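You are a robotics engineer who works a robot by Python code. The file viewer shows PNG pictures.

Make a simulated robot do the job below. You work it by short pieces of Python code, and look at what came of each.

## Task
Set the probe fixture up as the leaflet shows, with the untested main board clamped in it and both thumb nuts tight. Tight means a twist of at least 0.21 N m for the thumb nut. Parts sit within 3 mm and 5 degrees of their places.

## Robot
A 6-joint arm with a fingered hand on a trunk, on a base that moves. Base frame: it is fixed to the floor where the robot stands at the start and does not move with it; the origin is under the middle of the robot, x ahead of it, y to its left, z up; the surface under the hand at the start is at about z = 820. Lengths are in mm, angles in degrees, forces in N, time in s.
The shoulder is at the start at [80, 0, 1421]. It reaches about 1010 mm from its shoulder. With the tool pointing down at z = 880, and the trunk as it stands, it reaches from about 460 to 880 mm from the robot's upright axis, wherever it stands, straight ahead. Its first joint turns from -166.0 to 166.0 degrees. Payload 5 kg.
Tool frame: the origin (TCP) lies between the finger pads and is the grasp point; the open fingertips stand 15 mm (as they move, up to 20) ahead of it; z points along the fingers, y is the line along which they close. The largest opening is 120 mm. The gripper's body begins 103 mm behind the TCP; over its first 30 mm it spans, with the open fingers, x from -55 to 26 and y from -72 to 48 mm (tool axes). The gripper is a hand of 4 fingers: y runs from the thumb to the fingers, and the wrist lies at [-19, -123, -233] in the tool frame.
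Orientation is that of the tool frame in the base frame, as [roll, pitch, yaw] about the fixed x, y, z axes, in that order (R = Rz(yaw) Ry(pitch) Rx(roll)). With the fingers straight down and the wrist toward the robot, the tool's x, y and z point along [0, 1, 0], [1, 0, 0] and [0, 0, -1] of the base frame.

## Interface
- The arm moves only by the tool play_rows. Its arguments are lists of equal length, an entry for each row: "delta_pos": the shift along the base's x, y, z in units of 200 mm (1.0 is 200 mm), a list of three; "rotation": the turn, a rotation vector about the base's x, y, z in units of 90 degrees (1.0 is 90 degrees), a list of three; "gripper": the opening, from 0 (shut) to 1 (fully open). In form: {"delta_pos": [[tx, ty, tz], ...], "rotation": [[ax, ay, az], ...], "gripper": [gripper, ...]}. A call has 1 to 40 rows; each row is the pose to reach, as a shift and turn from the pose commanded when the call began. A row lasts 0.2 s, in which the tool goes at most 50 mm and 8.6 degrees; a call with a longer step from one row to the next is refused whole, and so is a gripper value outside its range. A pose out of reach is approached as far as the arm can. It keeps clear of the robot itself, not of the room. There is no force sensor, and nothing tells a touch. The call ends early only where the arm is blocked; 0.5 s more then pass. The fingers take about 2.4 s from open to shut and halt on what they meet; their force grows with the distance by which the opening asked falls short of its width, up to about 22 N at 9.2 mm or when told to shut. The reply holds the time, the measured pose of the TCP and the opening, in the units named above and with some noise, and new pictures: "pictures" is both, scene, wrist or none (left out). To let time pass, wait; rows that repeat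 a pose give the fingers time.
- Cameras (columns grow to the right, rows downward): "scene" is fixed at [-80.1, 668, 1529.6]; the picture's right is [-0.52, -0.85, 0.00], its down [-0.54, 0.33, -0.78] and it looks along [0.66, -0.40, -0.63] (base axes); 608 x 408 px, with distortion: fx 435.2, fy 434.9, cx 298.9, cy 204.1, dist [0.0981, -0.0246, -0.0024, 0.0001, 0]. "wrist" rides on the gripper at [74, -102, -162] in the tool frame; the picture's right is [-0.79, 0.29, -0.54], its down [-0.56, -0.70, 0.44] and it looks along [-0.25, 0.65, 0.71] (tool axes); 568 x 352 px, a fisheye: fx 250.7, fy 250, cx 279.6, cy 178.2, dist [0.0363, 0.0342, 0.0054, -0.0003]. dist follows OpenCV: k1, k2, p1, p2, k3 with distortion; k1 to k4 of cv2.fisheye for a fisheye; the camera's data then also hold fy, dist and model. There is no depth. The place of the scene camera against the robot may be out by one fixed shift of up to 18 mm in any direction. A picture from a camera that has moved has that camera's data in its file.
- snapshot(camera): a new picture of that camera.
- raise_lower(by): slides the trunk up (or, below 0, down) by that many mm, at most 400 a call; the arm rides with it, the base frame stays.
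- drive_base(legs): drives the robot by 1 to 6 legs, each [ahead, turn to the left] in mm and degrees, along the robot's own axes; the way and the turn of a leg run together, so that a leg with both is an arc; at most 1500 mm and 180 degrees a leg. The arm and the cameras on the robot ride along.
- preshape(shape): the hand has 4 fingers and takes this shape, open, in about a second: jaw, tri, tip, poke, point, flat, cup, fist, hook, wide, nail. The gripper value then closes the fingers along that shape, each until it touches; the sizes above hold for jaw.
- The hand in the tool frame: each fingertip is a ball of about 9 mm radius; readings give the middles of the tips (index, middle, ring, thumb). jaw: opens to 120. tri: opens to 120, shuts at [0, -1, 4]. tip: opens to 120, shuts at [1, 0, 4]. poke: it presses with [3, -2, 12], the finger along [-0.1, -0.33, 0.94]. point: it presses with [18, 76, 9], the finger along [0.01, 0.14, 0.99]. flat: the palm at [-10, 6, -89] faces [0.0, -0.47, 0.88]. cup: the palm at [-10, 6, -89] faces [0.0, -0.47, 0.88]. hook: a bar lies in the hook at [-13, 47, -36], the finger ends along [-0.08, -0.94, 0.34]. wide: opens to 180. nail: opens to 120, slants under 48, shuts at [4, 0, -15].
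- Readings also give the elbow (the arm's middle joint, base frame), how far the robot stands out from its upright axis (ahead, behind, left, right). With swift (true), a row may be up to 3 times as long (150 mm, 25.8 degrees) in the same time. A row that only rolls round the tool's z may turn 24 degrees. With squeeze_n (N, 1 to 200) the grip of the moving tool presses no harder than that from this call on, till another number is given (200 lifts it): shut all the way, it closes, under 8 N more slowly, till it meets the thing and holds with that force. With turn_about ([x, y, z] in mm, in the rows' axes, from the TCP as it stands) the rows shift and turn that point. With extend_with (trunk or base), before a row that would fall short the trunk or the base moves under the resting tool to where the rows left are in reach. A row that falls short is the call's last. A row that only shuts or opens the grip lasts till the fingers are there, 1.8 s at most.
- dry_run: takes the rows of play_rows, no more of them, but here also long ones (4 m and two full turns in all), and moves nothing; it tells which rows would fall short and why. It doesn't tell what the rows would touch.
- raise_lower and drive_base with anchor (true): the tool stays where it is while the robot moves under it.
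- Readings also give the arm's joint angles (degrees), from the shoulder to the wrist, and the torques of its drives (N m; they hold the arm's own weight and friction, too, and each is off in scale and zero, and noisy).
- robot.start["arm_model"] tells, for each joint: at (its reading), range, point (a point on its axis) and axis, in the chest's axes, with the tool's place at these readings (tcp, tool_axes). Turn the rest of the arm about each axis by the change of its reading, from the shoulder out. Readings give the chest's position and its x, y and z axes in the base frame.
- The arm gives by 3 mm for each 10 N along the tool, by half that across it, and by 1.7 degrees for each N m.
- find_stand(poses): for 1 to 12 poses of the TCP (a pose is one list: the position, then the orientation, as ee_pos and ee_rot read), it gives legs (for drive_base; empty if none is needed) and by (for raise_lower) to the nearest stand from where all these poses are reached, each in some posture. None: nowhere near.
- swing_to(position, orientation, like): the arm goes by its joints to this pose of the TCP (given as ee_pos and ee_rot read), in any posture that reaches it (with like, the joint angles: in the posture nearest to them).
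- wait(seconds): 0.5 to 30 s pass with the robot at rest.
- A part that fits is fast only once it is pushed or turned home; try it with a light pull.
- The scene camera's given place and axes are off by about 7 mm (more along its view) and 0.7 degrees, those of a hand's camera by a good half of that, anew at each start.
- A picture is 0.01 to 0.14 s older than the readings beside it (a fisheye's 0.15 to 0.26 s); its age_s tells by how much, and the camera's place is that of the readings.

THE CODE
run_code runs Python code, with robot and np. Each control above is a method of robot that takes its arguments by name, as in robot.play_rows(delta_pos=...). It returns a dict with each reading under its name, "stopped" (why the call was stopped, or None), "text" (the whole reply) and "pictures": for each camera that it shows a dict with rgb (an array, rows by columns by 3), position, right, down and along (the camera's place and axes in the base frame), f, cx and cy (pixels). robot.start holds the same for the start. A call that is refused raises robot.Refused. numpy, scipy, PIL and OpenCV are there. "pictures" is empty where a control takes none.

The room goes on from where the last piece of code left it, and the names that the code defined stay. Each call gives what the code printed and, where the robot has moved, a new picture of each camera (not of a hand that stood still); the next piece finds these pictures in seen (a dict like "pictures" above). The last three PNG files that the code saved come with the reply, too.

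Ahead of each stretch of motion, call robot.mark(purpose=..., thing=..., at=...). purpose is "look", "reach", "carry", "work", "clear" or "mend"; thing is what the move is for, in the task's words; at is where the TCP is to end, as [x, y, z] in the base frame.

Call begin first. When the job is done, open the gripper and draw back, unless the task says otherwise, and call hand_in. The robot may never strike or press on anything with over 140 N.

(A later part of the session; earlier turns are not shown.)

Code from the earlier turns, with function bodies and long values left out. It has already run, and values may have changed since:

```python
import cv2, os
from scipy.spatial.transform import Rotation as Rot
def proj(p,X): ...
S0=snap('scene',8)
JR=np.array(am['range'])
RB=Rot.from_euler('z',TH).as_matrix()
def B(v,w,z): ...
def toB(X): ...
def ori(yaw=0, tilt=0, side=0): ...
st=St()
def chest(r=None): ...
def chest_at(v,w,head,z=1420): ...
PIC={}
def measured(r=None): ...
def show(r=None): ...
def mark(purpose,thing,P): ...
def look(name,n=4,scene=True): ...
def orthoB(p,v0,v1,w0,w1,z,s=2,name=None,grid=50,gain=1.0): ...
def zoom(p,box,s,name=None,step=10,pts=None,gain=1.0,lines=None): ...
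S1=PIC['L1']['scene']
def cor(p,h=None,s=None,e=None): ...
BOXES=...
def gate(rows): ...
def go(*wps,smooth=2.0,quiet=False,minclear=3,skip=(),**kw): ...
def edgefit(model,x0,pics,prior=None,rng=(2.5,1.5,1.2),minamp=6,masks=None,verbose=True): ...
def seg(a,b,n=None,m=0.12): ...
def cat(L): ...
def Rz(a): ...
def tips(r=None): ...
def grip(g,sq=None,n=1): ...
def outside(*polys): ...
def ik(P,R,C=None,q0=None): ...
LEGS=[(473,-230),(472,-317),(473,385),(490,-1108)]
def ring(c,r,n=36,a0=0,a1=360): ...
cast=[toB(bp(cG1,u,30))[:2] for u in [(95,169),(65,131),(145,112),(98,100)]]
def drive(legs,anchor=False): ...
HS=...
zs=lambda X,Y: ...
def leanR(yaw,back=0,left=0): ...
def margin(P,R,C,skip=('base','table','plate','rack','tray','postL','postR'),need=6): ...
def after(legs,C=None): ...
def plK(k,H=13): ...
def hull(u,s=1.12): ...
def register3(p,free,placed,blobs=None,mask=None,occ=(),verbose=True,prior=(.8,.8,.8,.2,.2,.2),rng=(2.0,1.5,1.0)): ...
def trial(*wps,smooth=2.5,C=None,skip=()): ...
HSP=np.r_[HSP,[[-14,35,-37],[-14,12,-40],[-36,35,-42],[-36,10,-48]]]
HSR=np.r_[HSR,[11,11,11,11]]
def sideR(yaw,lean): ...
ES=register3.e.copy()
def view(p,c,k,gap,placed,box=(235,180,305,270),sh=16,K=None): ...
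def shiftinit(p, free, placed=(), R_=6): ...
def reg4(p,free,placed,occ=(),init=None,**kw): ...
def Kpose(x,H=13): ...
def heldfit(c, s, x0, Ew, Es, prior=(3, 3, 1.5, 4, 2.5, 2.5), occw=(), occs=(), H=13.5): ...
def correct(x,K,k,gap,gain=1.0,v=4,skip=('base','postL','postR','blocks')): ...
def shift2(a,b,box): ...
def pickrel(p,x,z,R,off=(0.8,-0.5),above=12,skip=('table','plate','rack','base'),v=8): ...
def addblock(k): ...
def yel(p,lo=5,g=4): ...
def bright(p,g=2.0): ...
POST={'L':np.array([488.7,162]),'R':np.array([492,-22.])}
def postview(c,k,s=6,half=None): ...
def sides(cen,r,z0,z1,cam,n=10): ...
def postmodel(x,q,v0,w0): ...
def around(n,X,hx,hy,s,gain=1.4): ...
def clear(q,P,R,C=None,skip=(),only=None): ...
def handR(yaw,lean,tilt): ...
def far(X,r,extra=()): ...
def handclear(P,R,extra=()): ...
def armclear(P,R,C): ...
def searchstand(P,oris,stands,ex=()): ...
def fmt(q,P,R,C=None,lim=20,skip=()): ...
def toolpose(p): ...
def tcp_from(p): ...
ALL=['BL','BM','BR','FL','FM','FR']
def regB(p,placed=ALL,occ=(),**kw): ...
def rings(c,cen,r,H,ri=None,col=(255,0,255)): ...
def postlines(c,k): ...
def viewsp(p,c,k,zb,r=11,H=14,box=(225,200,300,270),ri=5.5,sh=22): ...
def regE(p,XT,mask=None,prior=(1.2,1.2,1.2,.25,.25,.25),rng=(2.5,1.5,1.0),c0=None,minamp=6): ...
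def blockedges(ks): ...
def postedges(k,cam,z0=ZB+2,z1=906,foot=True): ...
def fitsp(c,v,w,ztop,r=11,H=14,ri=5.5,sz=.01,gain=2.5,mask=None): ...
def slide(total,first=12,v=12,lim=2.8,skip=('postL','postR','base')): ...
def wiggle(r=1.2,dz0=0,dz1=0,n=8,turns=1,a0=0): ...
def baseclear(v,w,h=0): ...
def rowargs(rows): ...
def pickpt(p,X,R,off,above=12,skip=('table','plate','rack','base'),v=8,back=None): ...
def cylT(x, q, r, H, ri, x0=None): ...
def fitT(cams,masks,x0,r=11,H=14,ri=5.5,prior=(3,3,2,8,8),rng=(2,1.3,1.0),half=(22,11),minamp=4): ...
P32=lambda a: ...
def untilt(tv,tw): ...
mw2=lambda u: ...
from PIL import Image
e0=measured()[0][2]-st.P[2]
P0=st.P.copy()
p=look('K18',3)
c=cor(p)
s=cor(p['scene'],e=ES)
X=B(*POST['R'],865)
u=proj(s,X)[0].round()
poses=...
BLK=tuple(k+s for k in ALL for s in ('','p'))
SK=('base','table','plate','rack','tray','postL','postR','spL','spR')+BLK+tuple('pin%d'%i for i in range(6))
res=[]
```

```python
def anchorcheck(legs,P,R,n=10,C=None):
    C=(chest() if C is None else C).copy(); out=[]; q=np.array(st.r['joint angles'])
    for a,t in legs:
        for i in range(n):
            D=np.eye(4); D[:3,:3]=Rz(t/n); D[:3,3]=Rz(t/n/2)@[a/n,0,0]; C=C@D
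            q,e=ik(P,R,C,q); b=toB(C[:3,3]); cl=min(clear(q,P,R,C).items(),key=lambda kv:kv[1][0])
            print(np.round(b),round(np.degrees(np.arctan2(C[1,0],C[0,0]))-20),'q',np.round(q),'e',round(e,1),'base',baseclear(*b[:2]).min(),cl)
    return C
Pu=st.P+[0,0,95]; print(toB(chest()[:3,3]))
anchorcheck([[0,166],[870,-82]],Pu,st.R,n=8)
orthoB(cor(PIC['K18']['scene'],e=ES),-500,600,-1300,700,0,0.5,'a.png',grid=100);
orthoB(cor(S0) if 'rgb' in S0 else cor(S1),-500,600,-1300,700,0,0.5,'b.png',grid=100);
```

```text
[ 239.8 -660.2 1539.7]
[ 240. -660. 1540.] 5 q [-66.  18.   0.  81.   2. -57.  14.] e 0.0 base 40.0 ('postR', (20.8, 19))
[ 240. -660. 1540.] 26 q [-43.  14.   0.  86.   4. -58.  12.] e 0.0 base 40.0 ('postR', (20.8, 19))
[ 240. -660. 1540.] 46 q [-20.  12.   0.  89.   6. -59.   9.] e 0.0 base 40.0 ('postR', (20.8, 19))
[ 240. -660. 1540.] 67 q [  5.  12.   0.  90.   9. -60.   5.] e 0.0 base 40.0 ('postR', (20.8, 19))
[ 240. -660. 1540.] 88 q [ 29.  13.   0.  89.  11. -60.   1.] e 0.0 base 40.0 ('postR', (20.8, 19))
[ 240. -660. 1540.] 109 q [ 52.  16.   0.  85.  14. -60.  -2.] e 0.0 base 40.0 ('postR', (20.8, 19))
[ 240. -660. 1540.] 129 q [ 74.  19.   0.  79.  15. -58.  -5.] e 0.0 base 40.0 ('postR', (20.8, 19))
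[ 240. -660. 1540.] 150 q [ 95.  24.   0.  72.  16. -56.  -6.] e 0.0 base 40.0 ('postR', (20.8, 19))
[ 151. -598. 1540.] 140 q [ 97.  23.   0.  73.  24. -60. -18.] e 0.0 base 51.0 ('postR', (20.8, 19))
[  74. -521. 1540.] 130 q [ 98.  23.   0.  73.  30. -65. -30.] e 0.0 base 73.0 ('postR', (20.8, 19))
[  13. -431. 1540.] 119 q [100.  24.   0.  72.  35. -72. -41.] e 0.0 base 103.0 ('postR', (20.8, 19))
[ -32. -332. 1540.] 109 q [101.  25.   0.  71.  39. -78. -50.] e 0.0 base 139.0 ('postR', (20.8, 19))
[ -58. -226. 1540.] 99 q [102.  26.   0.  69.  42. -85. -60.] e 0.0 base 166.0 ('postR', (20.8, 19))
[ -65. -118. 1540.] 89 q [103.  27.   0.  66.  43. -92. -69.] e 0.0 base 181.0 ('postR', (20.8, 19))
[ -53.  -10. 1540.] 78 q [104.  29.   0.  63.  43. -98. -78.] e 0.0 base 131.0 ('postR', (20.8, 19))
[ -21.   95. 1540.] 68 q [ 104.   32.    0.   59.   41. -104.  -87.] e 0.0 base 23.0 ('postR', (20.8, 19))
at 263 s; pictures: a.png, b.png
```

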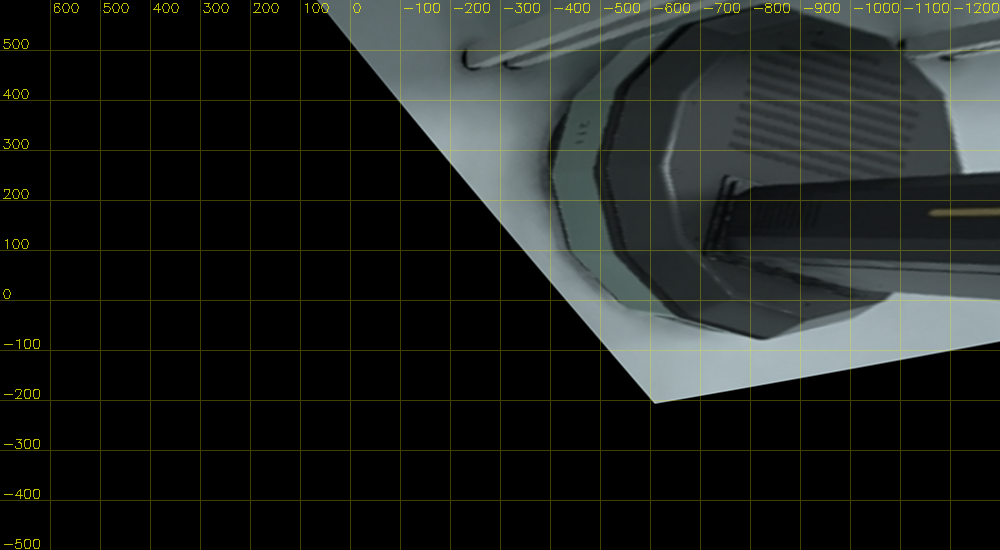

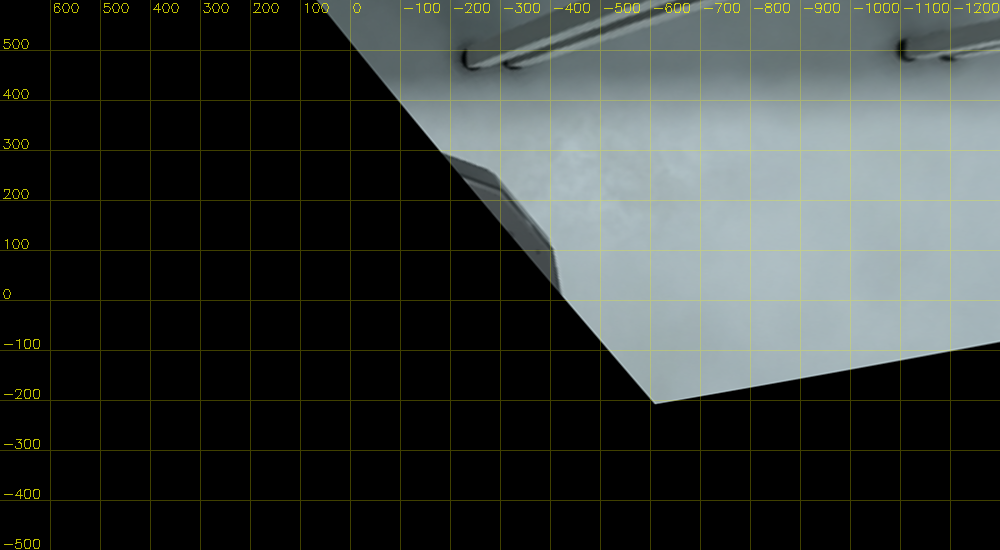

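```python
go(dict(P=st.P+[0,0,-1.0],v=3),smooth=1,skip=('postL','postR','base','spR'),quiet=True)
Pu=st.P+B(-12,25,112)
mark('clear','black spacer',Pu)
grip(0.27)
P0=st.P.copy()
go(dict(P=P0+[0,0,25],v=18),dict(P=P0+[0,0,86],v=30),dict(P=Pu,R=sideR(55,0),v=30),smooth=1.6,skip=('postR','base','spR'),quiet=True); show()
p=look('K19',3)
c=cor(p); s=cor(p['scene'],e=ES)
X=B(*POST['R'],875)
u=proj(c,X)[0].round(); zoom(c,(u[0]-45,u[1]-35,u[0]+45,u[1]+35),10,'a.png',gain=1.5,lines=rings(c,B(*POST['R'],867),11,14))
u=proj(s,B(490,70,880))[0].round(); zoom(s,(u[0]-50,u[1]-45,u[0]+50,u[1]+45),9,'b.png',gain=1.5,lines=rings(s,B(*POST['R'],867),11,14)+rings(s,B(*POST['L'],867),11,14));
```

```text
t 265.1 bench [494.8 -24.8 871.4] err [-0.7 -1.1  0.8] [-0.  -0.2 -0.1] w 30.6 q [-87.8, 24.4, 0.0, 55.2, 1.8, -36.8, 14.4] stopped None
t 267.0 bench [483.7   0.9 982.7] err [ 0.3 -0.3  0.1] [ 0.1  0.  -0. ] w 30.7 q [-94.8, 30.4, 0.0, 67.3, -15.6, -64.0, 26.6] stopped None
at 267 s; pictures: scene, wrist, a.png, b.png
```

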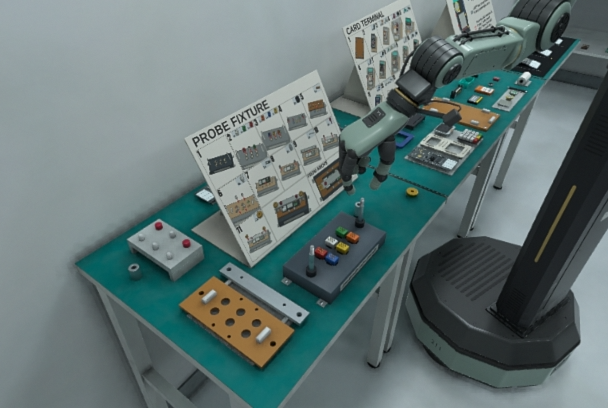

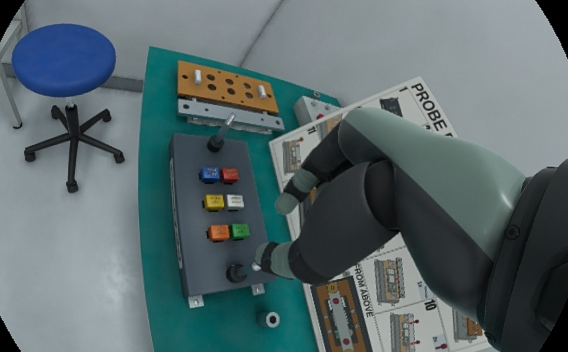

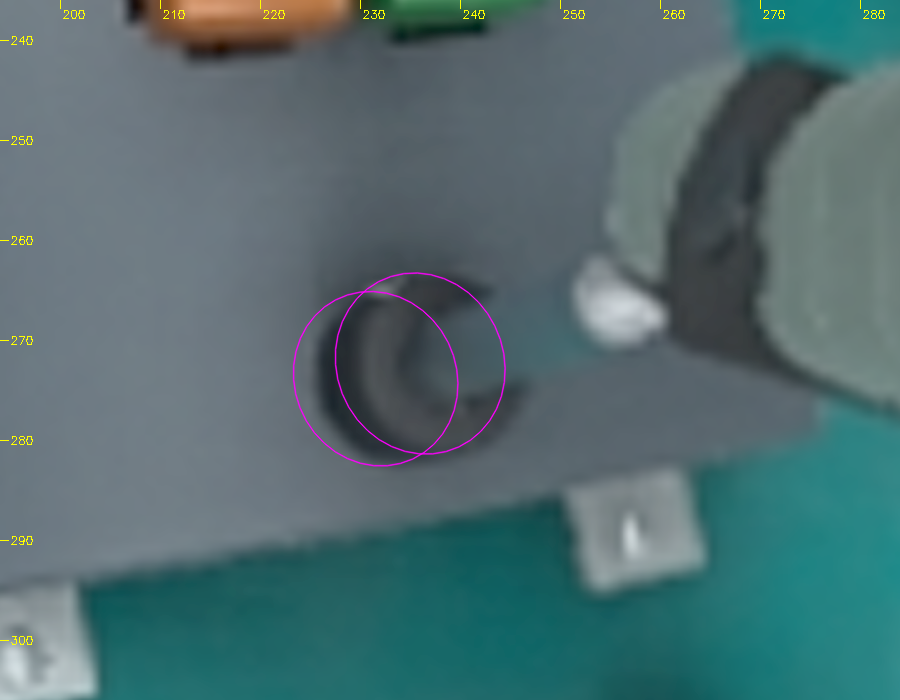

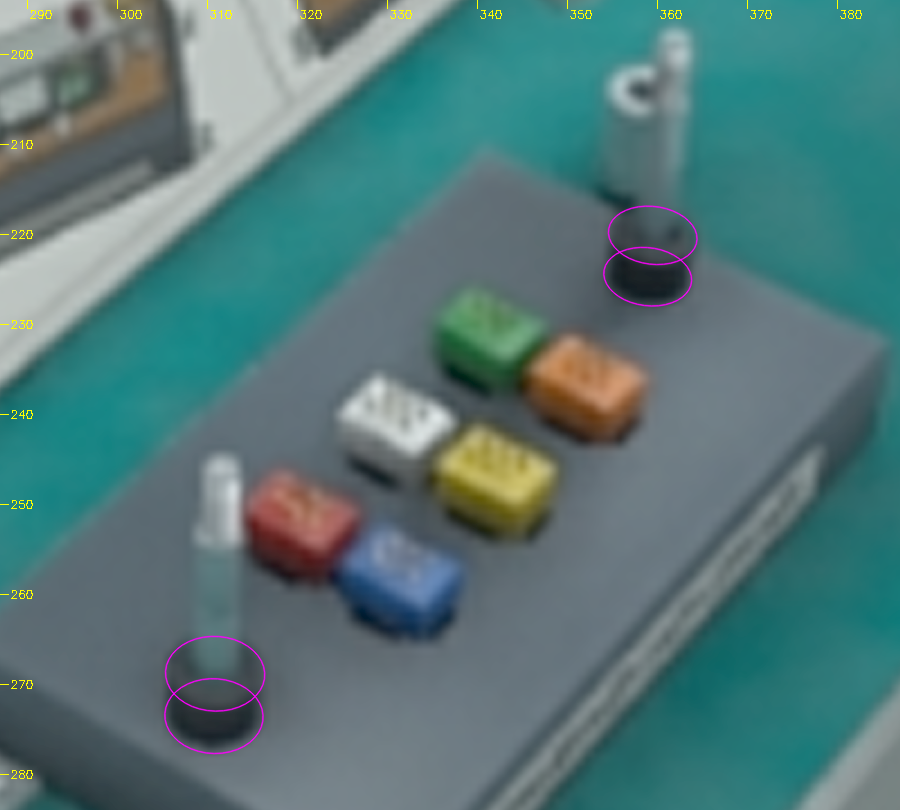

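```python
legs=[[0,164],[845,-82]]
C_=anchorcheck(legs,st.P,st.R,n=4)
mark('reach','brown plate',B(544,324,838))
Pa,Ra=st.P.copy(),st.R.copy()
drive(legs,anchor=True)
print(st.r['text']); print(toB(measured()[0]-Pa))
```

```text
[ 240. -661. 1540.] 25 q [-52.  22.   0.  81. -14. -69.  23.] e 0.0 base 40.0 ('postR', (38.6, 19))
[ 240. -661. 1540.] 66 q [ -6.  18.   0.  87. -11. -70.  17.] e 0.0 base 40.0 ('postR', (38.6, 19))
[ 240. -661. 1540.] 107 q [ 41.  21.   0.  83.  -7. -67.  11.] e 0.0 base 40.0 ('postR', (38.6, 19))
[ 240. -661. 1540.] 148 q [ 85.  28.   0.  71.  -6. -63.   9.] e 0.0 base 40.0 ('postR', (38.6, 19))
[  83. -519. 1540.] 128 q [ 86.  21.   0.  82.   9. -67. -15.] e 0.0 base 64.0 ('postR', (38.6, 19))
[ -14. -331. 1540.] 107 q [ 90.  16.   0.  90.  22. -76. -37.] e 0.0 base 121.0 ('postR', (38.6, 19))
[ -39. -121. 1540.] 87 q [ 95.  13.   0.  94.  33. -89. -59.] e 0.0 base 154.0 ('postR', (38.6, 19))
[  11.   84. 1540.] 66 q [ 101.   14.    0.   94.   38. -103.  -79.] e 0.0 base 21.0 ('postR', (38.6, 19))
t 286.3 bench [481.3   1.7 983.2] err [-2.1  0.4  0.6] [-0.2  0.1  0.1] w 30.7 q [32.5, 19.6, 0.0, 84.8, -7.5, -68.3, 12.3] stopped stopped in leg 1: the robot was blocked (the scanner: something stands in the base's way); the commanded pose is now the measured one
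base [ 240.5 -660.9] 99.3 chest [ 239.7 -660.5 1539.7]
time_s: 286.3
ee_pos: [451.7, 166.2, 983.2]
ee_rot: [-179.8, 0.0, 165.1]
gripper_width: 30.7
shape: tip
fingertips: [[1.1, 24.6, 4.8], [-11.5, -5.0, -56.4], [-32.9, -7.9, -65.9], [0.3, -26.1, 3.8]]
joint angles: [32.5, 19.6, 0.0, 84.8, -7.5, -68.3, 12.3]
joint torques: [1.16, 21.64, 0.4, 9.84, -0.36, 1.42, -0.06]
elbow: [420.8, -296.8, 1171.8]
trunk travel left (down, up): [-819.0, 21.0]
robot x, y, heading: [452.0, -538.8, 119.3]
stands out: [664.0, 296.0, 338.0, 416.0]
chest position: [451.2, -538.7, 1539.7]
chest axes: [[-0.4919, 0.8707, 0.0], [-0.8707, -0.4919, 0.0001], [0.0001, 0.0001, 1.0]]
stopped in leg 1: the robot was blocked (the scanner: something stands in the base's way); the commanded pose is now the measured one
Traceback (most recent call last):
  File "code183", line 5, in <module>
    drive(legs,anchor=True)
    ~~~~~^^^^^^^^^^^^^^^^^^
  File "code44", line 21, in drive
    if r['stopped']: print(r['text']); resync(); raise RuntimeError(r['stopped'])
                                                 ^^^^^^^^^^^^^^^^^^^^^^^^^^^^^^^^
RuntimeError: stopped in leg 1: the robot was blocked (the scanner: something stands in the base's way); the commanded pose is now the measured one
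at 286 s; pictures: scene, wrist
```

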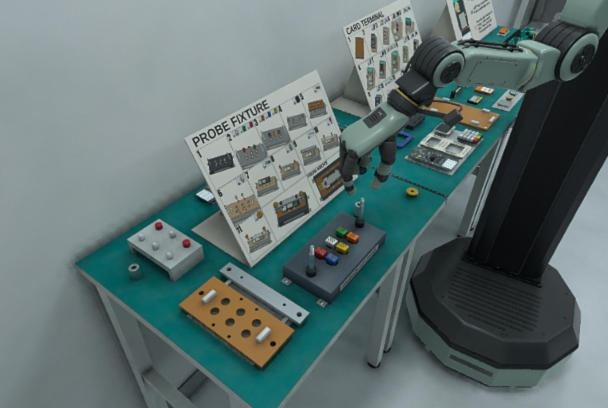

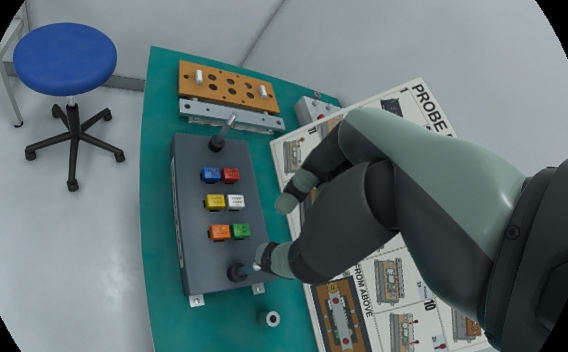

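```python
legs=[[0,-72],[-145,0],[0,86],[812,-26],[0,-27]]
C_=anchorcheck(legs,st.P,st.R,n=3)
print(toB(C_[:3,3]))
```

```text
[ 240. -661. 1540.] 75 q [  5.  18.   0.  87. -10. -70.  16.] e 0.0 base 40.0 ('postR', (39.9, 19))
[ 240. -661. 1540.] 51 q [-23.  19.   0.  86. -12. -70.  20.] e 0.0 base 40.0 ('postR', (39.9, 19))
[ 240. -661. 1540.] 27 q [-50.  22.   0.  81. -14. -69.  23.] e 0.0 base 40.0 ('postR', (39.9, 19))
[ 197. -683. 1540.] 27 q [-46.  27.   0.  73. -12. -65.  20.] e 0.0 base 83.0 ('postR', (39.9, 19))
[ 154. -705. 1540.] 27 q [-43.  33.   0.  64. -10. -61.  17.] e 0.0 base 127.0 ('postR', (39.9, 19))
[ 111. -727. 1540.] 27 q [-40.  40.   0.  51.  -9. -55.  15.] e 0.0 base 162.0 ('postR', (39.9, 19))
[ 111. -727. 1540.] 56 q [ -8.  37.   0.  57.  -6. -57.  10.] e 0.0 base 162.0 ('postR', (39.9, 19))
[ 111. -727. 1540.] 85 q [ 25.  38.   0.  55.  -4. -56.   6.] e 0.0 base 162.0 ('postR', (39.9, 19))
[ 111. -727. 1540.] 113 q [ 56.  44.   0.  44.  -2. -51.   3.] e 0.0 base 162.0 ('postR', (39.9, 19))
[  22. -472. 1540.] 105 q [ 71.  20.   0.  85.  13. -70. -22.] e 0.0 base 104.0 ('postR', (39.9, 19))
[ -27. -206. 1540.] 96 q [ 94.  13.   0.  95.  29. -84. -50.] e 0.0 base 135.0 ('postR', (39.9, 19))
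[ -35.   65. 1540.] 87 q [116.  22.   0.  82.  37. -97. -77.] e 0.0 base 55.0 ('postR', (39.9, 19))
[ -35.   65. 1540.] 78 q [108.  20.   0.  85.  37. -98. -77.] e 0.0 base 55.0 ('postR', (39.9, 19))
[ -35.   65. 1540.] 69 q [ 99.  18.   0.  87.  37. -99. -77.] e 0.0 base 55.0 ('postR', (39.9, 19))
[ -35.   65. 1540.] 60 q [  90.   16.    0.   90.   37. -100.  -76.] e 0.0 base 55.0 ('postR', (39.9, 19))
[ -35.3   65.  1539.7]
at 286 s; pictures: none, as the robot has not moved
```

```python
legs=[[0,-72],[-135,0],[0,86],[812,-27],[0,-32]]
print(toB(after(legs)[:3,3]))
Pa=st.P.copy()
drive(legs,anchor=True)
print(toB(measured()[0]-Pa))
p=look('P0',3)
print(toB(tcp_from(p)))
c=regB(p)
print(toB(c['position']-cor(p)['position']))
```

```text
[ -19.3   69.6 1539.7]
t 332.8 bench [481.6   0.4 983.6] err [ 0.3 -1.3  0.4] [ 0.   0.2 -0.3] w 30.7 q [85.8, 11.5, 0.0, 96.5, 37.8, -102.8, -76.8] stopped None
base [-3.6 70.6] 53.3 chest [  -4.    69.2 1539.9]
[ 0.3 -1.3  0.4]
[481.5  -0.4 982.8]
fit [1.64, 0.64, -2.29, -0.26, 0.07, -0.1] n [237] mad px 0.13
[ 1.8  0.  -2.3]
at 333 s; pictures: scene, wrist
```

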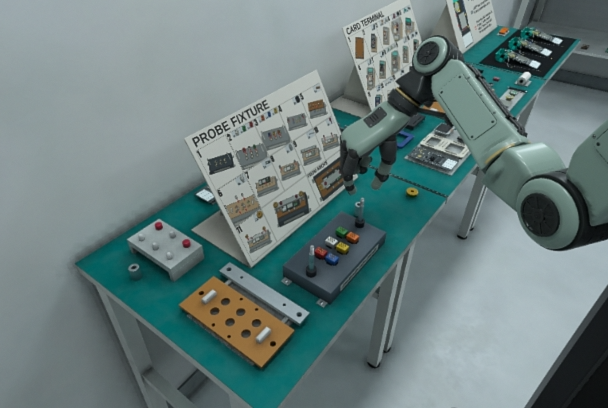

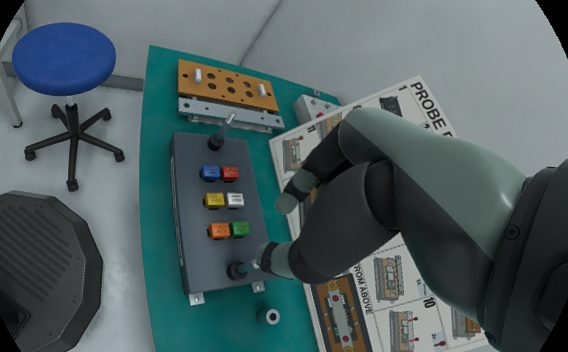

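```python
for z in (1400,1430,1460,1490,1540):
    C=chest(); C[2,3]=z
    print(z,[round(margin(P,R,C,SK)[0]) for P,R in poses.values()])
p=PIC['P0']; c=regB(p); s=cor(p['scene'],e=ES)
orthoB(s,420,670,215,390,837,4,'a.png',grid=25,gain=1.2)
print([ (k,np.round(toB(q['position'])).tolist()) for k,q in PIC.items() if isinstance(q,dict) and 'position' in q and q.get('model')=='fisheye' and toB(q['position'])[1]>150])
zoom(s,(170,255,315,375),8,'b.png',gain=1.2);
zoom(c,(170,50,295,145),10,'c.png',gain=1.2);
```

```text
1400 [19, 6, 13, 12, 7]
1430 [23, 9, 17, 10, 6]
1460 [26, 13, 17, 8, 5]
1490 [23, 17, 15, 7, 5]
1540 [17, 23, 14, 5, 5]
fit [1.64, 0.64, -2.29, -0.26, 0.07, -0.1] n [237] mad px 0.13
[('L1', [765.0, 305.0, 1327.0]), ('L1t', [765.0, 304.0, 1327.0]), ('V1', [662.0, 244.0, 1319.0]), ('R5', [408.0, 188.0, 1041.0]), ('R6', [407.0, 187.0, 1032.0]), ('R7', [407.0, 187.0, 1032.0]), ('R8', [405.0, 189.0, 1036.0]), ('R9', [402.0, 180.0, 1048.0]), ('R10', [402.0, 173.0, 1075.0]), ('Wh0', [682.0, 383.0, 1123.0]), ('Wh1', [756.0, 392.0, 1034.0]), ('Wh2', [758.0, 385.0, 998.0]), ('Wh3', [756.0, 385.0, 1037.0]), ('Wh4', [586.0, 168.0, 1041.0]), ('Wh5', [580.0, 172.0, 1034.0]), ('Wh6', [588.0, 181.0, 1104.0]), ('Wh7', [575.0, 180.0, 1100.0]), ('Wh8', [576.0, 171.0, 1039.0]), ('Wh9', [585.0, 182.0, 1027.0]), ('Wh10', [586.0, 180.0, 1024.0]), ('Wh11', [583.0, 184.0, 1100.0]), ('Rd1', [602.0, 235.0, 1005.0]), ('Rd2', [601.0, 207.0, 1029.0]), ('Rd3', [605.0, 203.0, 1028.0]), ('Rd4', [603.0, 204.0, 1023.0]), ('Rd5', [604.0, 206.0, 1024.0]), ('Rd6', [604.0, 206.0, 1056.0]), ('F0', [557.0, 179.0, 1055.0]), ('O1', [802.0, 494.0, 1029.0]), ('O2', [797.0, 482.0, 1011.0]), ('O3', [801.0, 494.0, 1029.0]), ('O3b', [801.0, 494.0, 1029.0]), ('O4', [813.0, 508.0, 987.0]), ('Y5', [555.0,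 169.0, 1042.0]), ('Y6', [558.0, 160.0, 1041.0]), ('Y7', [549.0, 167.0, 1041.0]), ('Y8', [549.0, 166.0, 1037.0]), ('Y9', [548.0, 168.0, 1073.0]), ('B1', [842.0, 318.0, 1030.0]), ('B2', [839.0, 316.0, 1007.0]), ('B3', [845.0, 377.0, 1179.0]), ('B4', [537.0, 202.0, 1054.0]), ('B5', [535.0, 206.0, 1047.0]), ('B6', [536.0, 207.0, 1042.0]), ('B7', [535.0, 196.0, 1082.0]), ('K3', [511.0, 269.0, 1129.0]), ('K4', [508.0, 271.0, 1105.0]), ('K5', [509.0, 272.0, 1096.0]), ('K6', [509.0, 271.0, 1095.0]), ('K7', [507.0, 271.0, 1094.0]), ('K8', [509.0, 270.0, 1046.0]), ('K9', [507.0, 270.0, 1130.0])]
at 333 s; pictures: a.png, b.png, c.png
```

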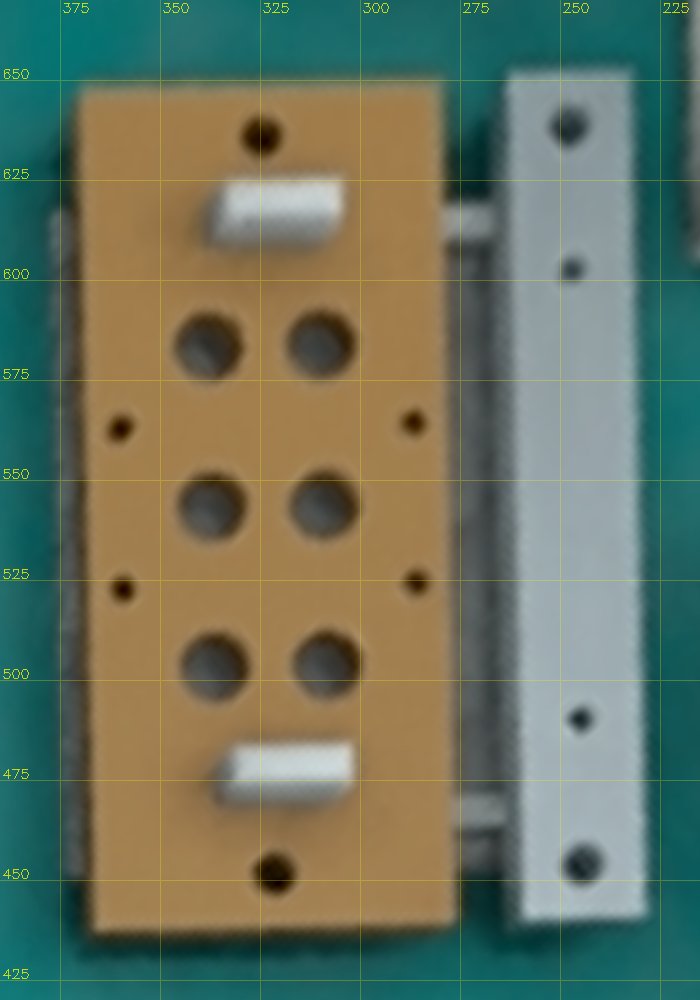

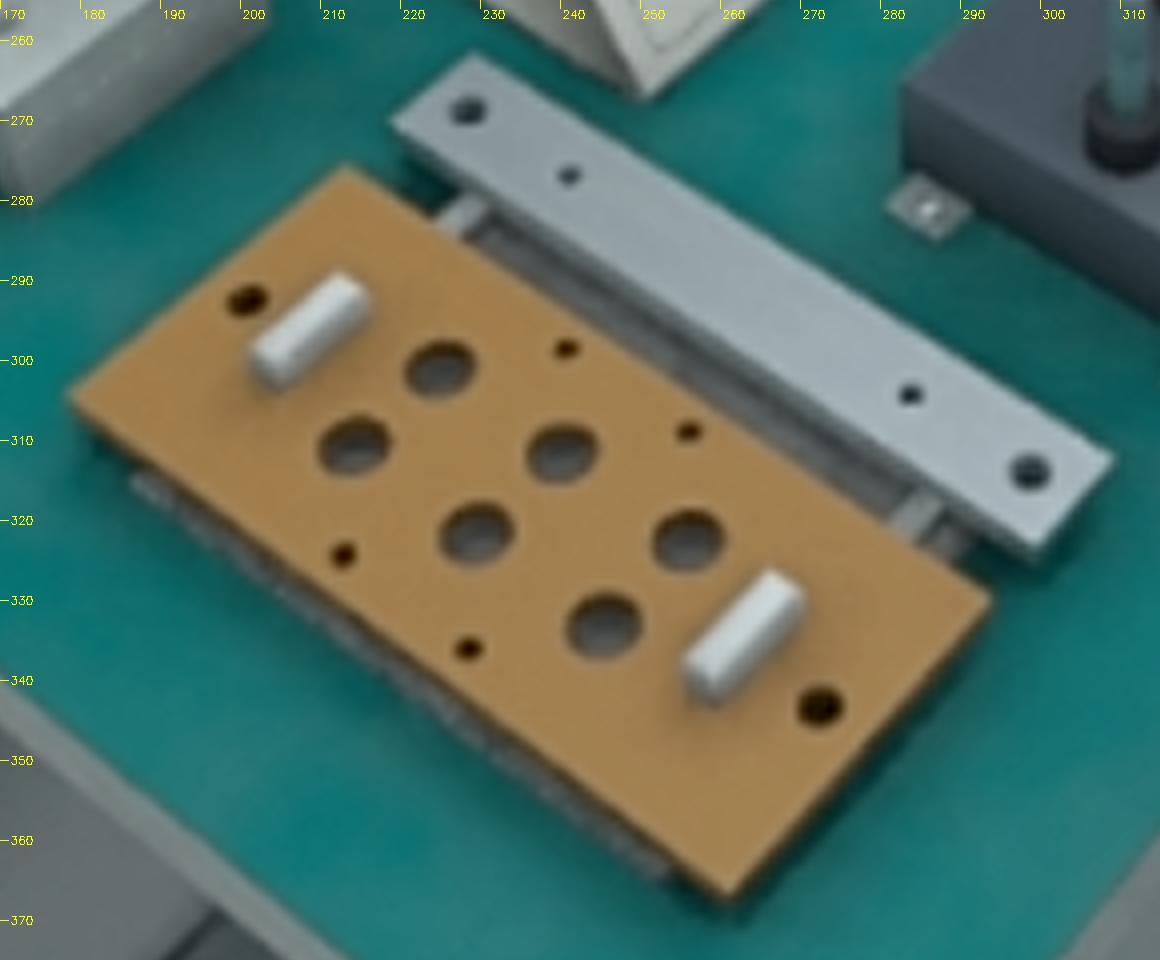

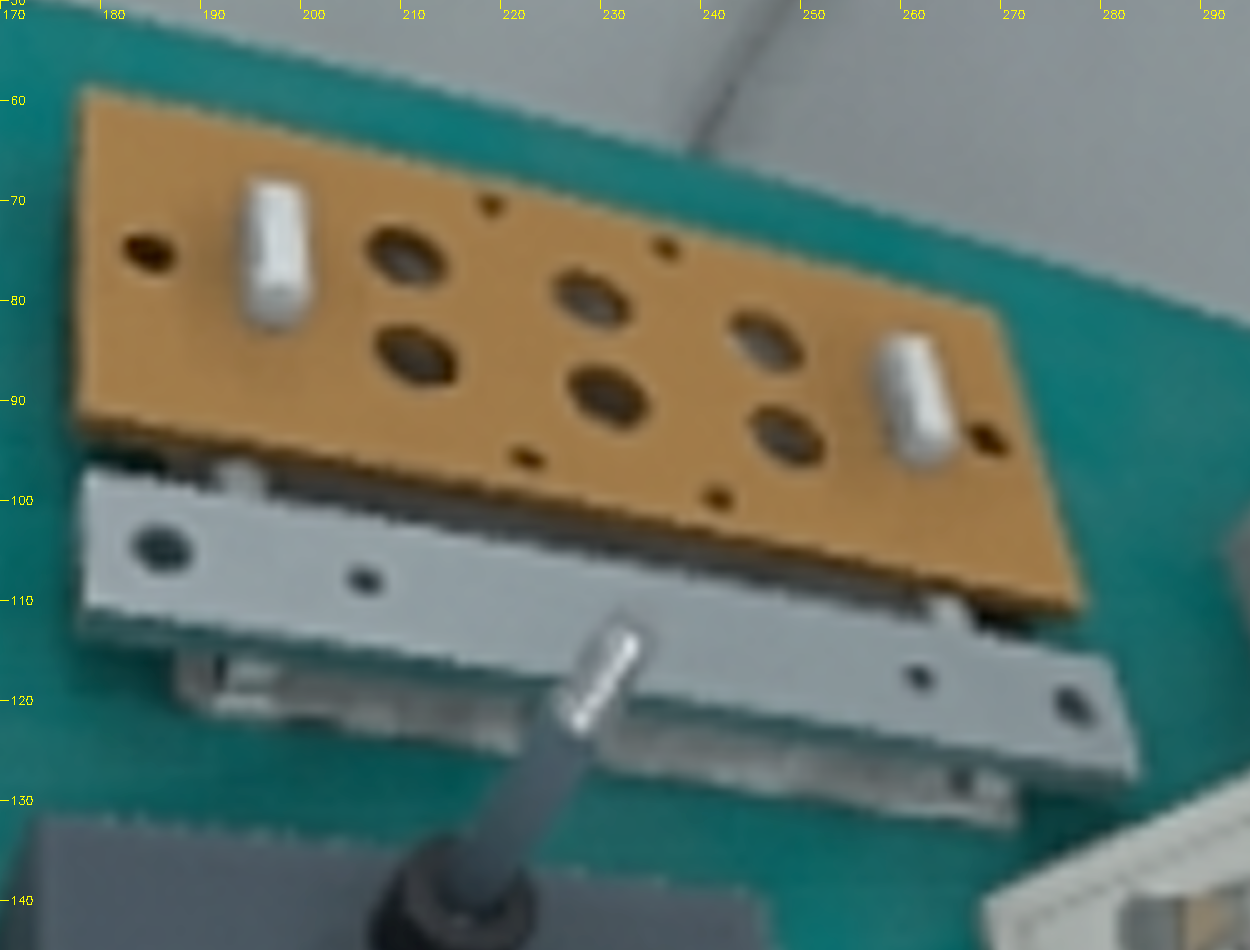

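```python
ims=[]
for k in ['K8','K5','K9','L1']:
    c=cor(PIC[k]); ims.append(orthoB(c,420,670,215,390,836.6,2.4,None,grid=25,gain=1.2))
Image.fromarray(np.hstack(ims)).save('a.png')
Image.fromarray(PIC['K8']['rgb']).resize((1136,704),Image.LANCZOS).save('b.png')
Image.fromarray(PIC['Wh4']['rgb']).resize((1136,704),Image.LANCZOS).save('c.png')
```

```text
at 333 s; pictures: a.png, b.png, c.png
```

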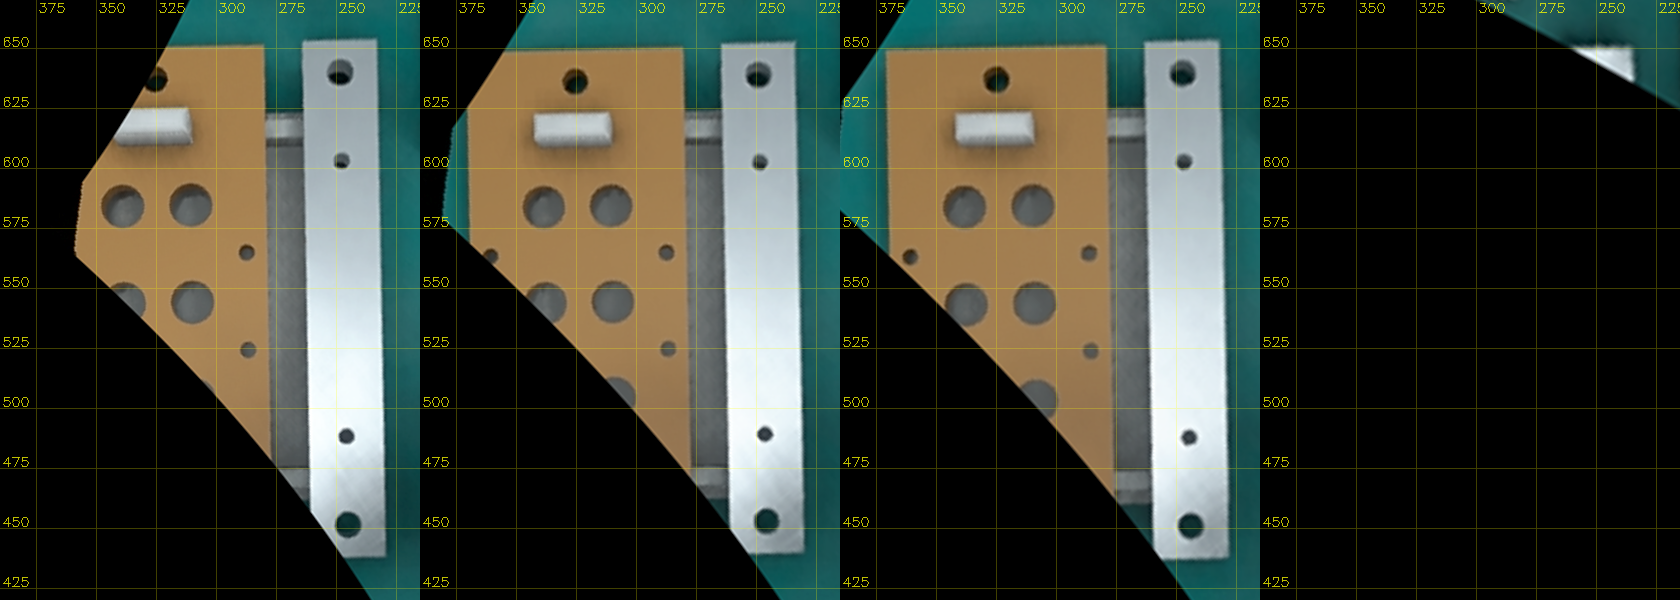

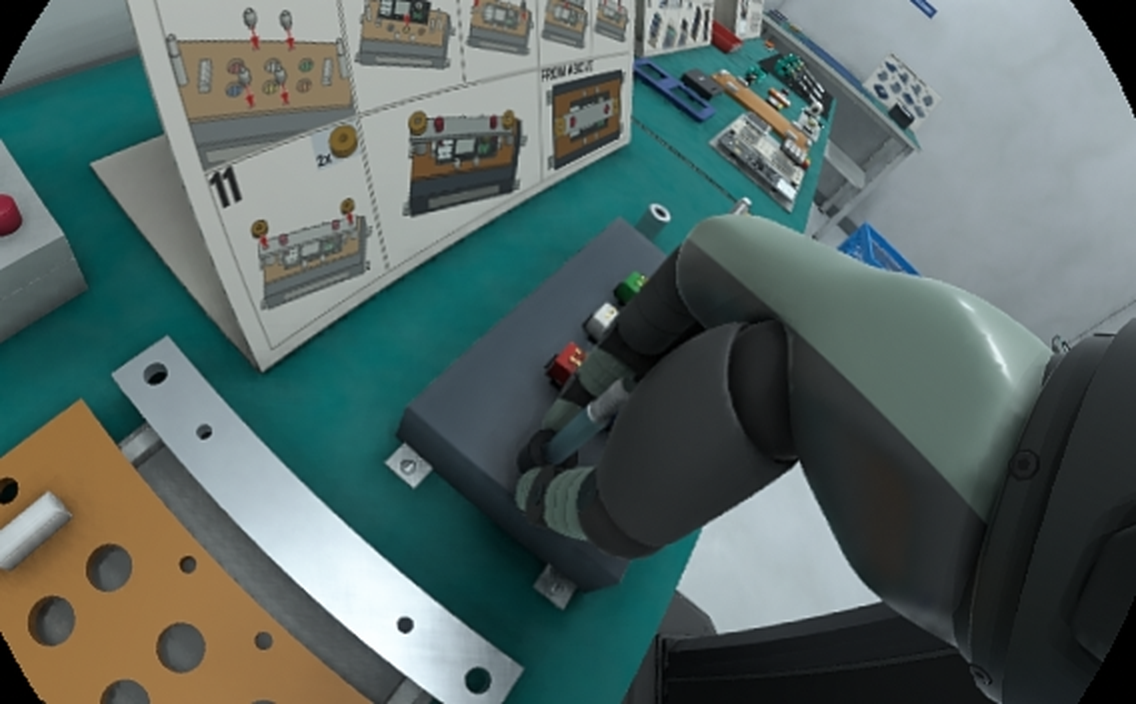

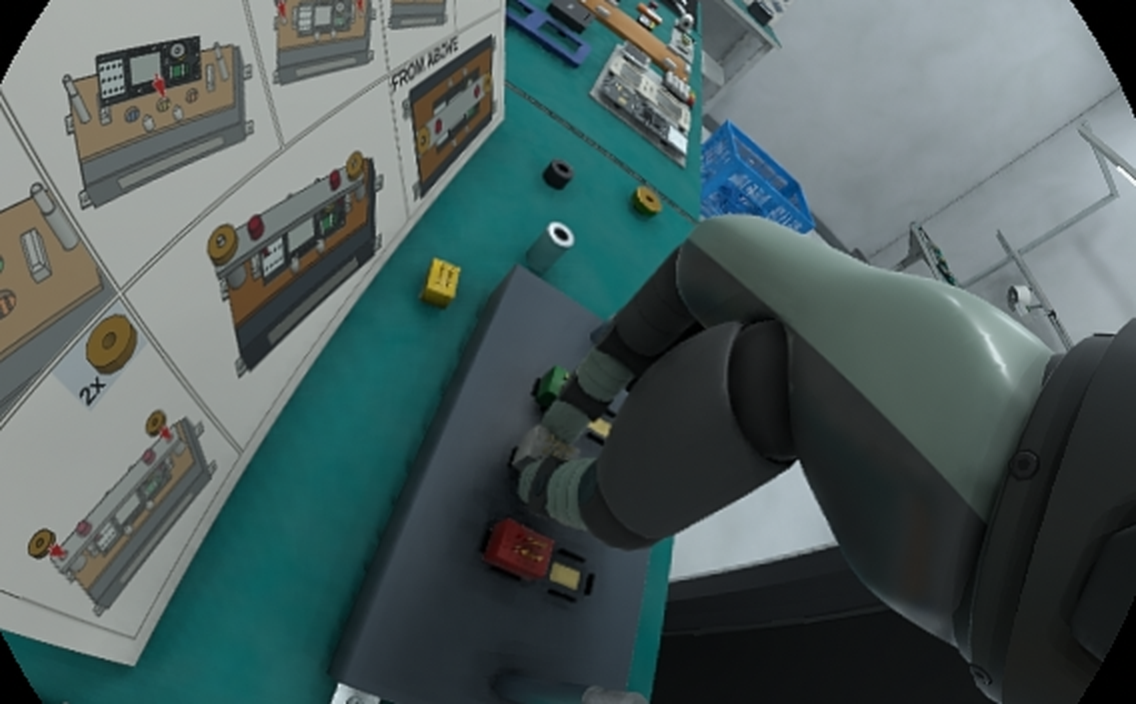

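```python
HS_TIP=list(HS)
def sethand(shape,o=12):
    global HSP,HSR
    if shape=='tip':
        d=max(0,o-14)/2; L=[]
        for i,(c_,r_) in enumerate(HS_TIP):
            k=[1,1,.85,.85,.45,.5,.1,.2][i] if i<8 else 0
            L.append(((c_[0],c_[1]+np.sign(c_[1])*d*k,c_[2]),r_))
    else:
        h=o/2+9; L=[((0,-h,5),10),((8,h,6),10),((0,-h-6,-17),12),((0,-0.5*h-30,-55),15.5),((-2,-38,-78),18)]
        for x_,dz in ((8,0),(-14,0),(-36,-5)): L+=[((x_,h,6+dz),10),((x_,h+8,-15+dz),11),((x_,0.55*h+36,-45+dz),12),((x_,48,-72),13)]
        L+=HS_TIP[14:]
    HSP=np.array([a for a,b in L],float); HSR=np.array([b for a,b in L],float)
sethand('jaw',120)
R91=ori(91)
w=[dict(P=B(505,200,990),R=ori(78),g=0.93),dict(P=B(535,325,935),R=R91,g=0.87,v=36),dict(P=B(537,333,880),v=25)]
rows=trial(*w,smooth=2.5); gate(rows)
mark('reach','brown plate',B(537,335,842))
r=robot.preshape(shape='jaw'); st.r=r; st.g=1.0; print(r['fingertips'],r['gripper_width'])
go(*w,smooth=2.5,quiet=True); show(); print(st.r['fingertips'])
p=look('P1',4)
c=cor(p); s=cor(p['scene'],e=ES)
Image.fromarray(p['rgb']).resize((1136,704),Image.LANCZOS).save('a.png')
zoom(s,(160,200,330,375),6,'b.png',gain=1.2);
```

```text
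rows 14 ik err 0 joint margin 11.9 max dq 5.5 q end [ 44.8  21.3   0.   64.8  37.  -82.3 -86.3] 
  near: {'postL': (29.3, 19, 7), 'plate': (25.1, 19, 13)}
  q2 min 10.5 q6 min -103.1 q4 min 64.8
[[6.8, 64.0, 4.9], [-13.7, 60.2, 5.1], [-36.1, 60.5, 2.3], [-0.5, -68.9, 3.1]] 109.9
t 337.2 bench [535.8 333.1 881.7] err [-1.2  0.1  1.7] [ 0.  -0.1 -0.1] w 105.9 q [44.8, 21.1, 0.0, 65.1, 37.0, -82.3, -86.2] stopped None
[[7.9, 60.5, 5.4], [-13.9, 60.9, 5.3], [-34.5, 62.6, -0.1], [0.0, -62.0, 3.8]]
at 337 s; pictures: scene, wrist, a.png, b.png
```

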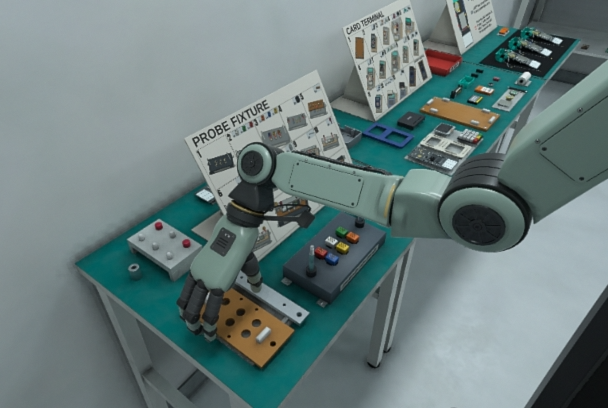

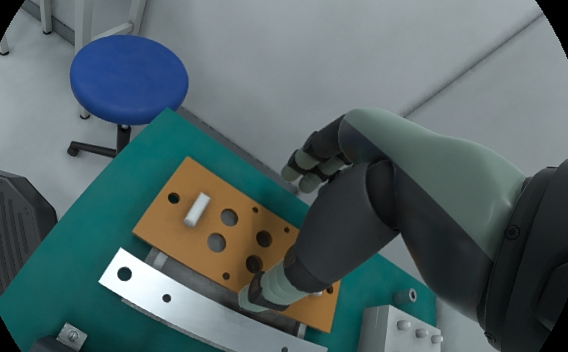

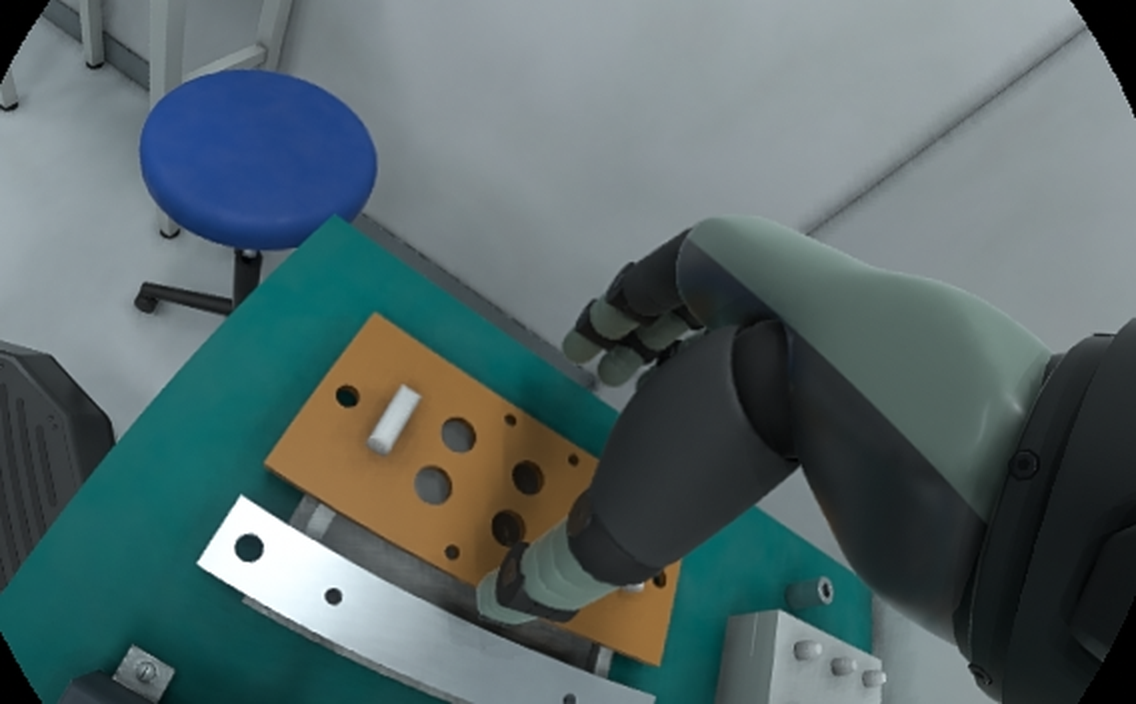

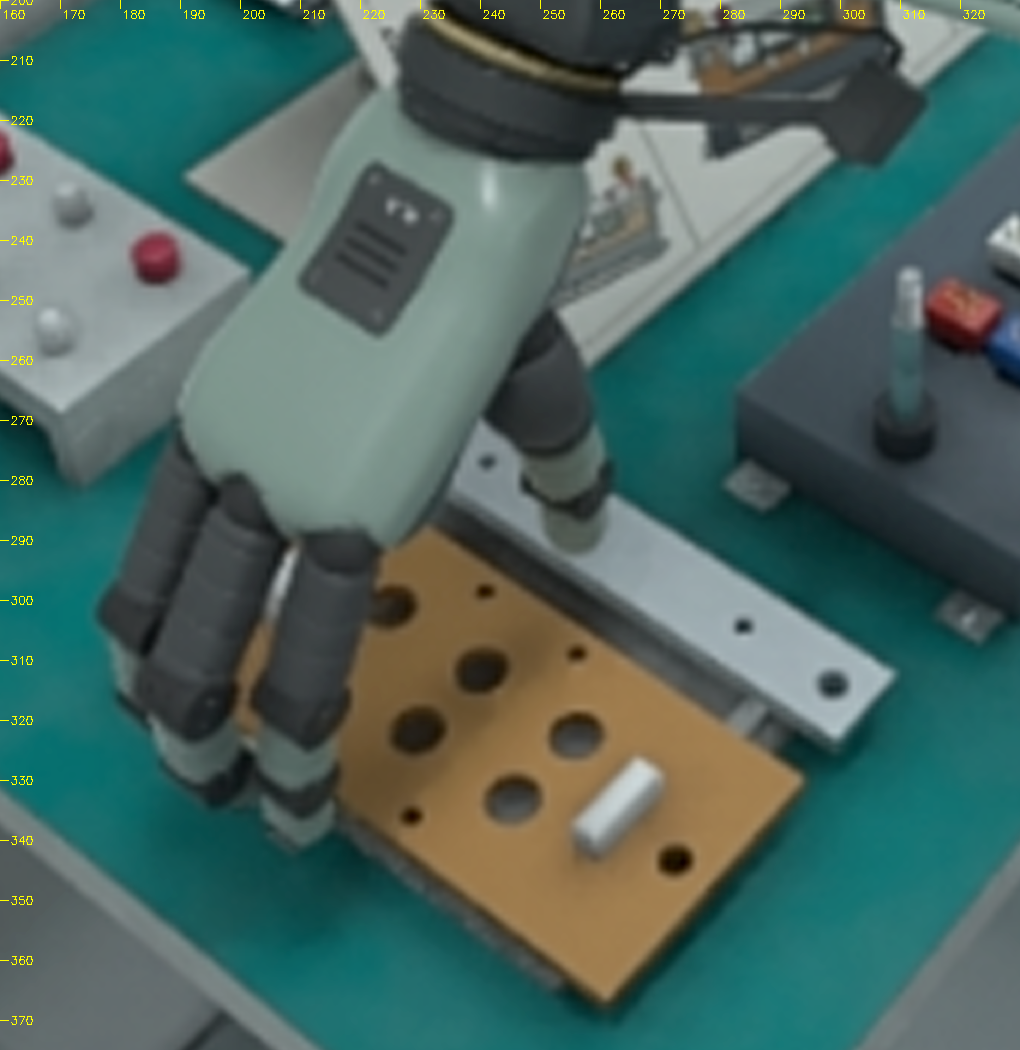

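```python
def pose6(x):
    # x: v,w,z, yaw, tilt about own long axis, tilt about own short axis (deg)
    R=RB@Rot.from_euler('ZXY',x[3:6],degrees=True).as_matrix(); return B(*x[:3]),R
def plateE(d):
    L,W,hp,rp,rb,rs,ab,bb,as_,bs=d
    E=[seg([-L/2,s*W/2,0],[L/2,s*W/2,0],60) for s in (1,-1)]+[seg([s*L/2,-W/2,0],[s*L/2,W/2,0],30) for s in (1,-1)]
    E+=[ring(np.array([s*hp,0,0.]),rp,24) for s in (1,-1)]
    E+=[ring(np.array([a*ab,s*bb,0.]),rb,24) for s in (1,-1) for a in (-1,0,1)]
    E+=[ring(np.array([a*as_,s*bs,0.]),rs,10) for s in (1,-1) for a in (-1,1)]
    return cat(E)
def barE(d):
    L,W,hp,rp,hs,rs=d
    E=[seg([-L/2,s*W/2,0],[L/2,s*W/2,0],60) for s in (1,-1)]+[seg([s*L/2,-W/2,0],[s*L/2,W/2,0],14) for s in (1,-1)]
    E+=[ring(np.array([s*hp,0,0.]),rp,24) for s in (1,-1)]+[ring(np.array([s*hs,0,0.]),rs,14) for s in (1,-1)]
    return cat(E)
def place(XT,x):
    P,R=pose6(x); return P+XT[0]@R.T,XT[1]@R.T
def overlay(c,X,name,s=3,mask=None,gain=1.1,pad=8,box=None):
    U=proj(c,X); H_,W_=c['rgb'].shape[:2]
    if box is None:
        lo=np.clip(U.min(0)-pad,0,[W_,H_]).astype(int); hi=np.clip(U.max(0)+pad,0,[W_-1,H_-1]).astype(int); box=(lo[0],lo[1],hi[0],hi[1])
    s=s or int(min(1400/(box[2]-box[0]),1000/(box[3]-box[1])))
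    im=zoom(c,box,s,gain=gain,step=20); ok=mask(U) if mask else np.ones(len(U),bool)
    for u,o in zip(U,ok): cv2.circle(im,(int(round((u[0]-box[0])*s)),int(round((u[1]-box[1])*s))),1,(255,0,255) if o else (90,90,90),-1)
    if name: Image.fromarray(im).save(name)
    return im
HJ=np.array([(236,300),(240,286),(258,268),(283,256),(296,235),(302,205),(318,190),(298,196),(278,182),(283,160),(310,128),(345,105),(568,120),(568,352),(470,352),(398,236),(345,270),(325,295),(295,300),(280,314),(250,316)])
MJ=outside(HJ)
p=PIC['P1']; c=cor(p); s=cor(p['scene'],e=ES)
PD=np.array([210,92,92.35,5.5,8.75,3.2,40,14.2,20,37.]); BD=np.array([212,31,92.35,5.5,56.2,3.2])
x=edgefit(lambda x:[place(plateE(PD),x)],[544,324.5,836.6,1,0,0],[c],[5,5,5,3,1,1],rng=(4,2.5,1.5,1),masks=[MJ])
x2=edgefit(lambda x:[place(plateE(x[6:]),x[:6])],np.r_[x,PD],[c],[5,5,5,3,1,1]+[2,2,.01,1,1,1,1,1,1,1],rng=(1.5,1),masks=[MJ])
xb=edgefit(lambda x:[place(barE(x[6:]),x[:6])],np.r_[545.3+x[0]-544,248.4+x[1]-324.5,x[2]+2,1,0,0,BD],[c],[5,5,1.5,3,.3,.3]+[2,2,.01,1,1,1],rng=(3,2,1.2,1),masks=[MJ])
overlay(c,np.r_[place(plateE(x2[6:]),x2)[0],place(barE(xb[6:]),xb)[0]],'a.png',5,MJ)
T,Rt=toolpose(p); print('tcp from cam',toB(T),'cmd',toB(st.P))
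f=np.array(st.r['fingertips']); print(toB(T+f@Rt.T))
zoom(c,(215,260,305,335),10,'b.png',gain=1.2,pts=proj(c,T+f@Rt.T),lines=[(proj(c,T+Rt@f[3]+9*np.array([np.cos(t)*c['right']+np.sin(t)*c['down'] for t in np.linspace(0,6.283,40)])),(255,255,0))]);
```

```text
fit [544.65, 323.65, 839.05, 1.05, -1.49, -0.19] n [290] mad px 0.13
fit [544.95, 323.7, 838.57, 1.1, 0.01, -0.17, 211.17, 90.81, 92.35, 5.28, 8.82, 3.19, 40.18, 14.08, 19.95, 36.77] n [290] mad px 0.11
fit [546.58, 247.25, 840.72, 1.14, 0.03, 0.15, 211.05, 30.26, 92.35, 5.28, 56.37, 3.22] n [150] mad px 0.11
tcp from cam [537.5 333.1 879.9] cmd [537. 333. 880.]
[[528.6 393.4 874.4]
 [550.4 394.2 874.6]
 [570.9 396.2 880. ]
 [538.5 271.1 876.1]]
at 337 s; pictures: a.png, b.png
```

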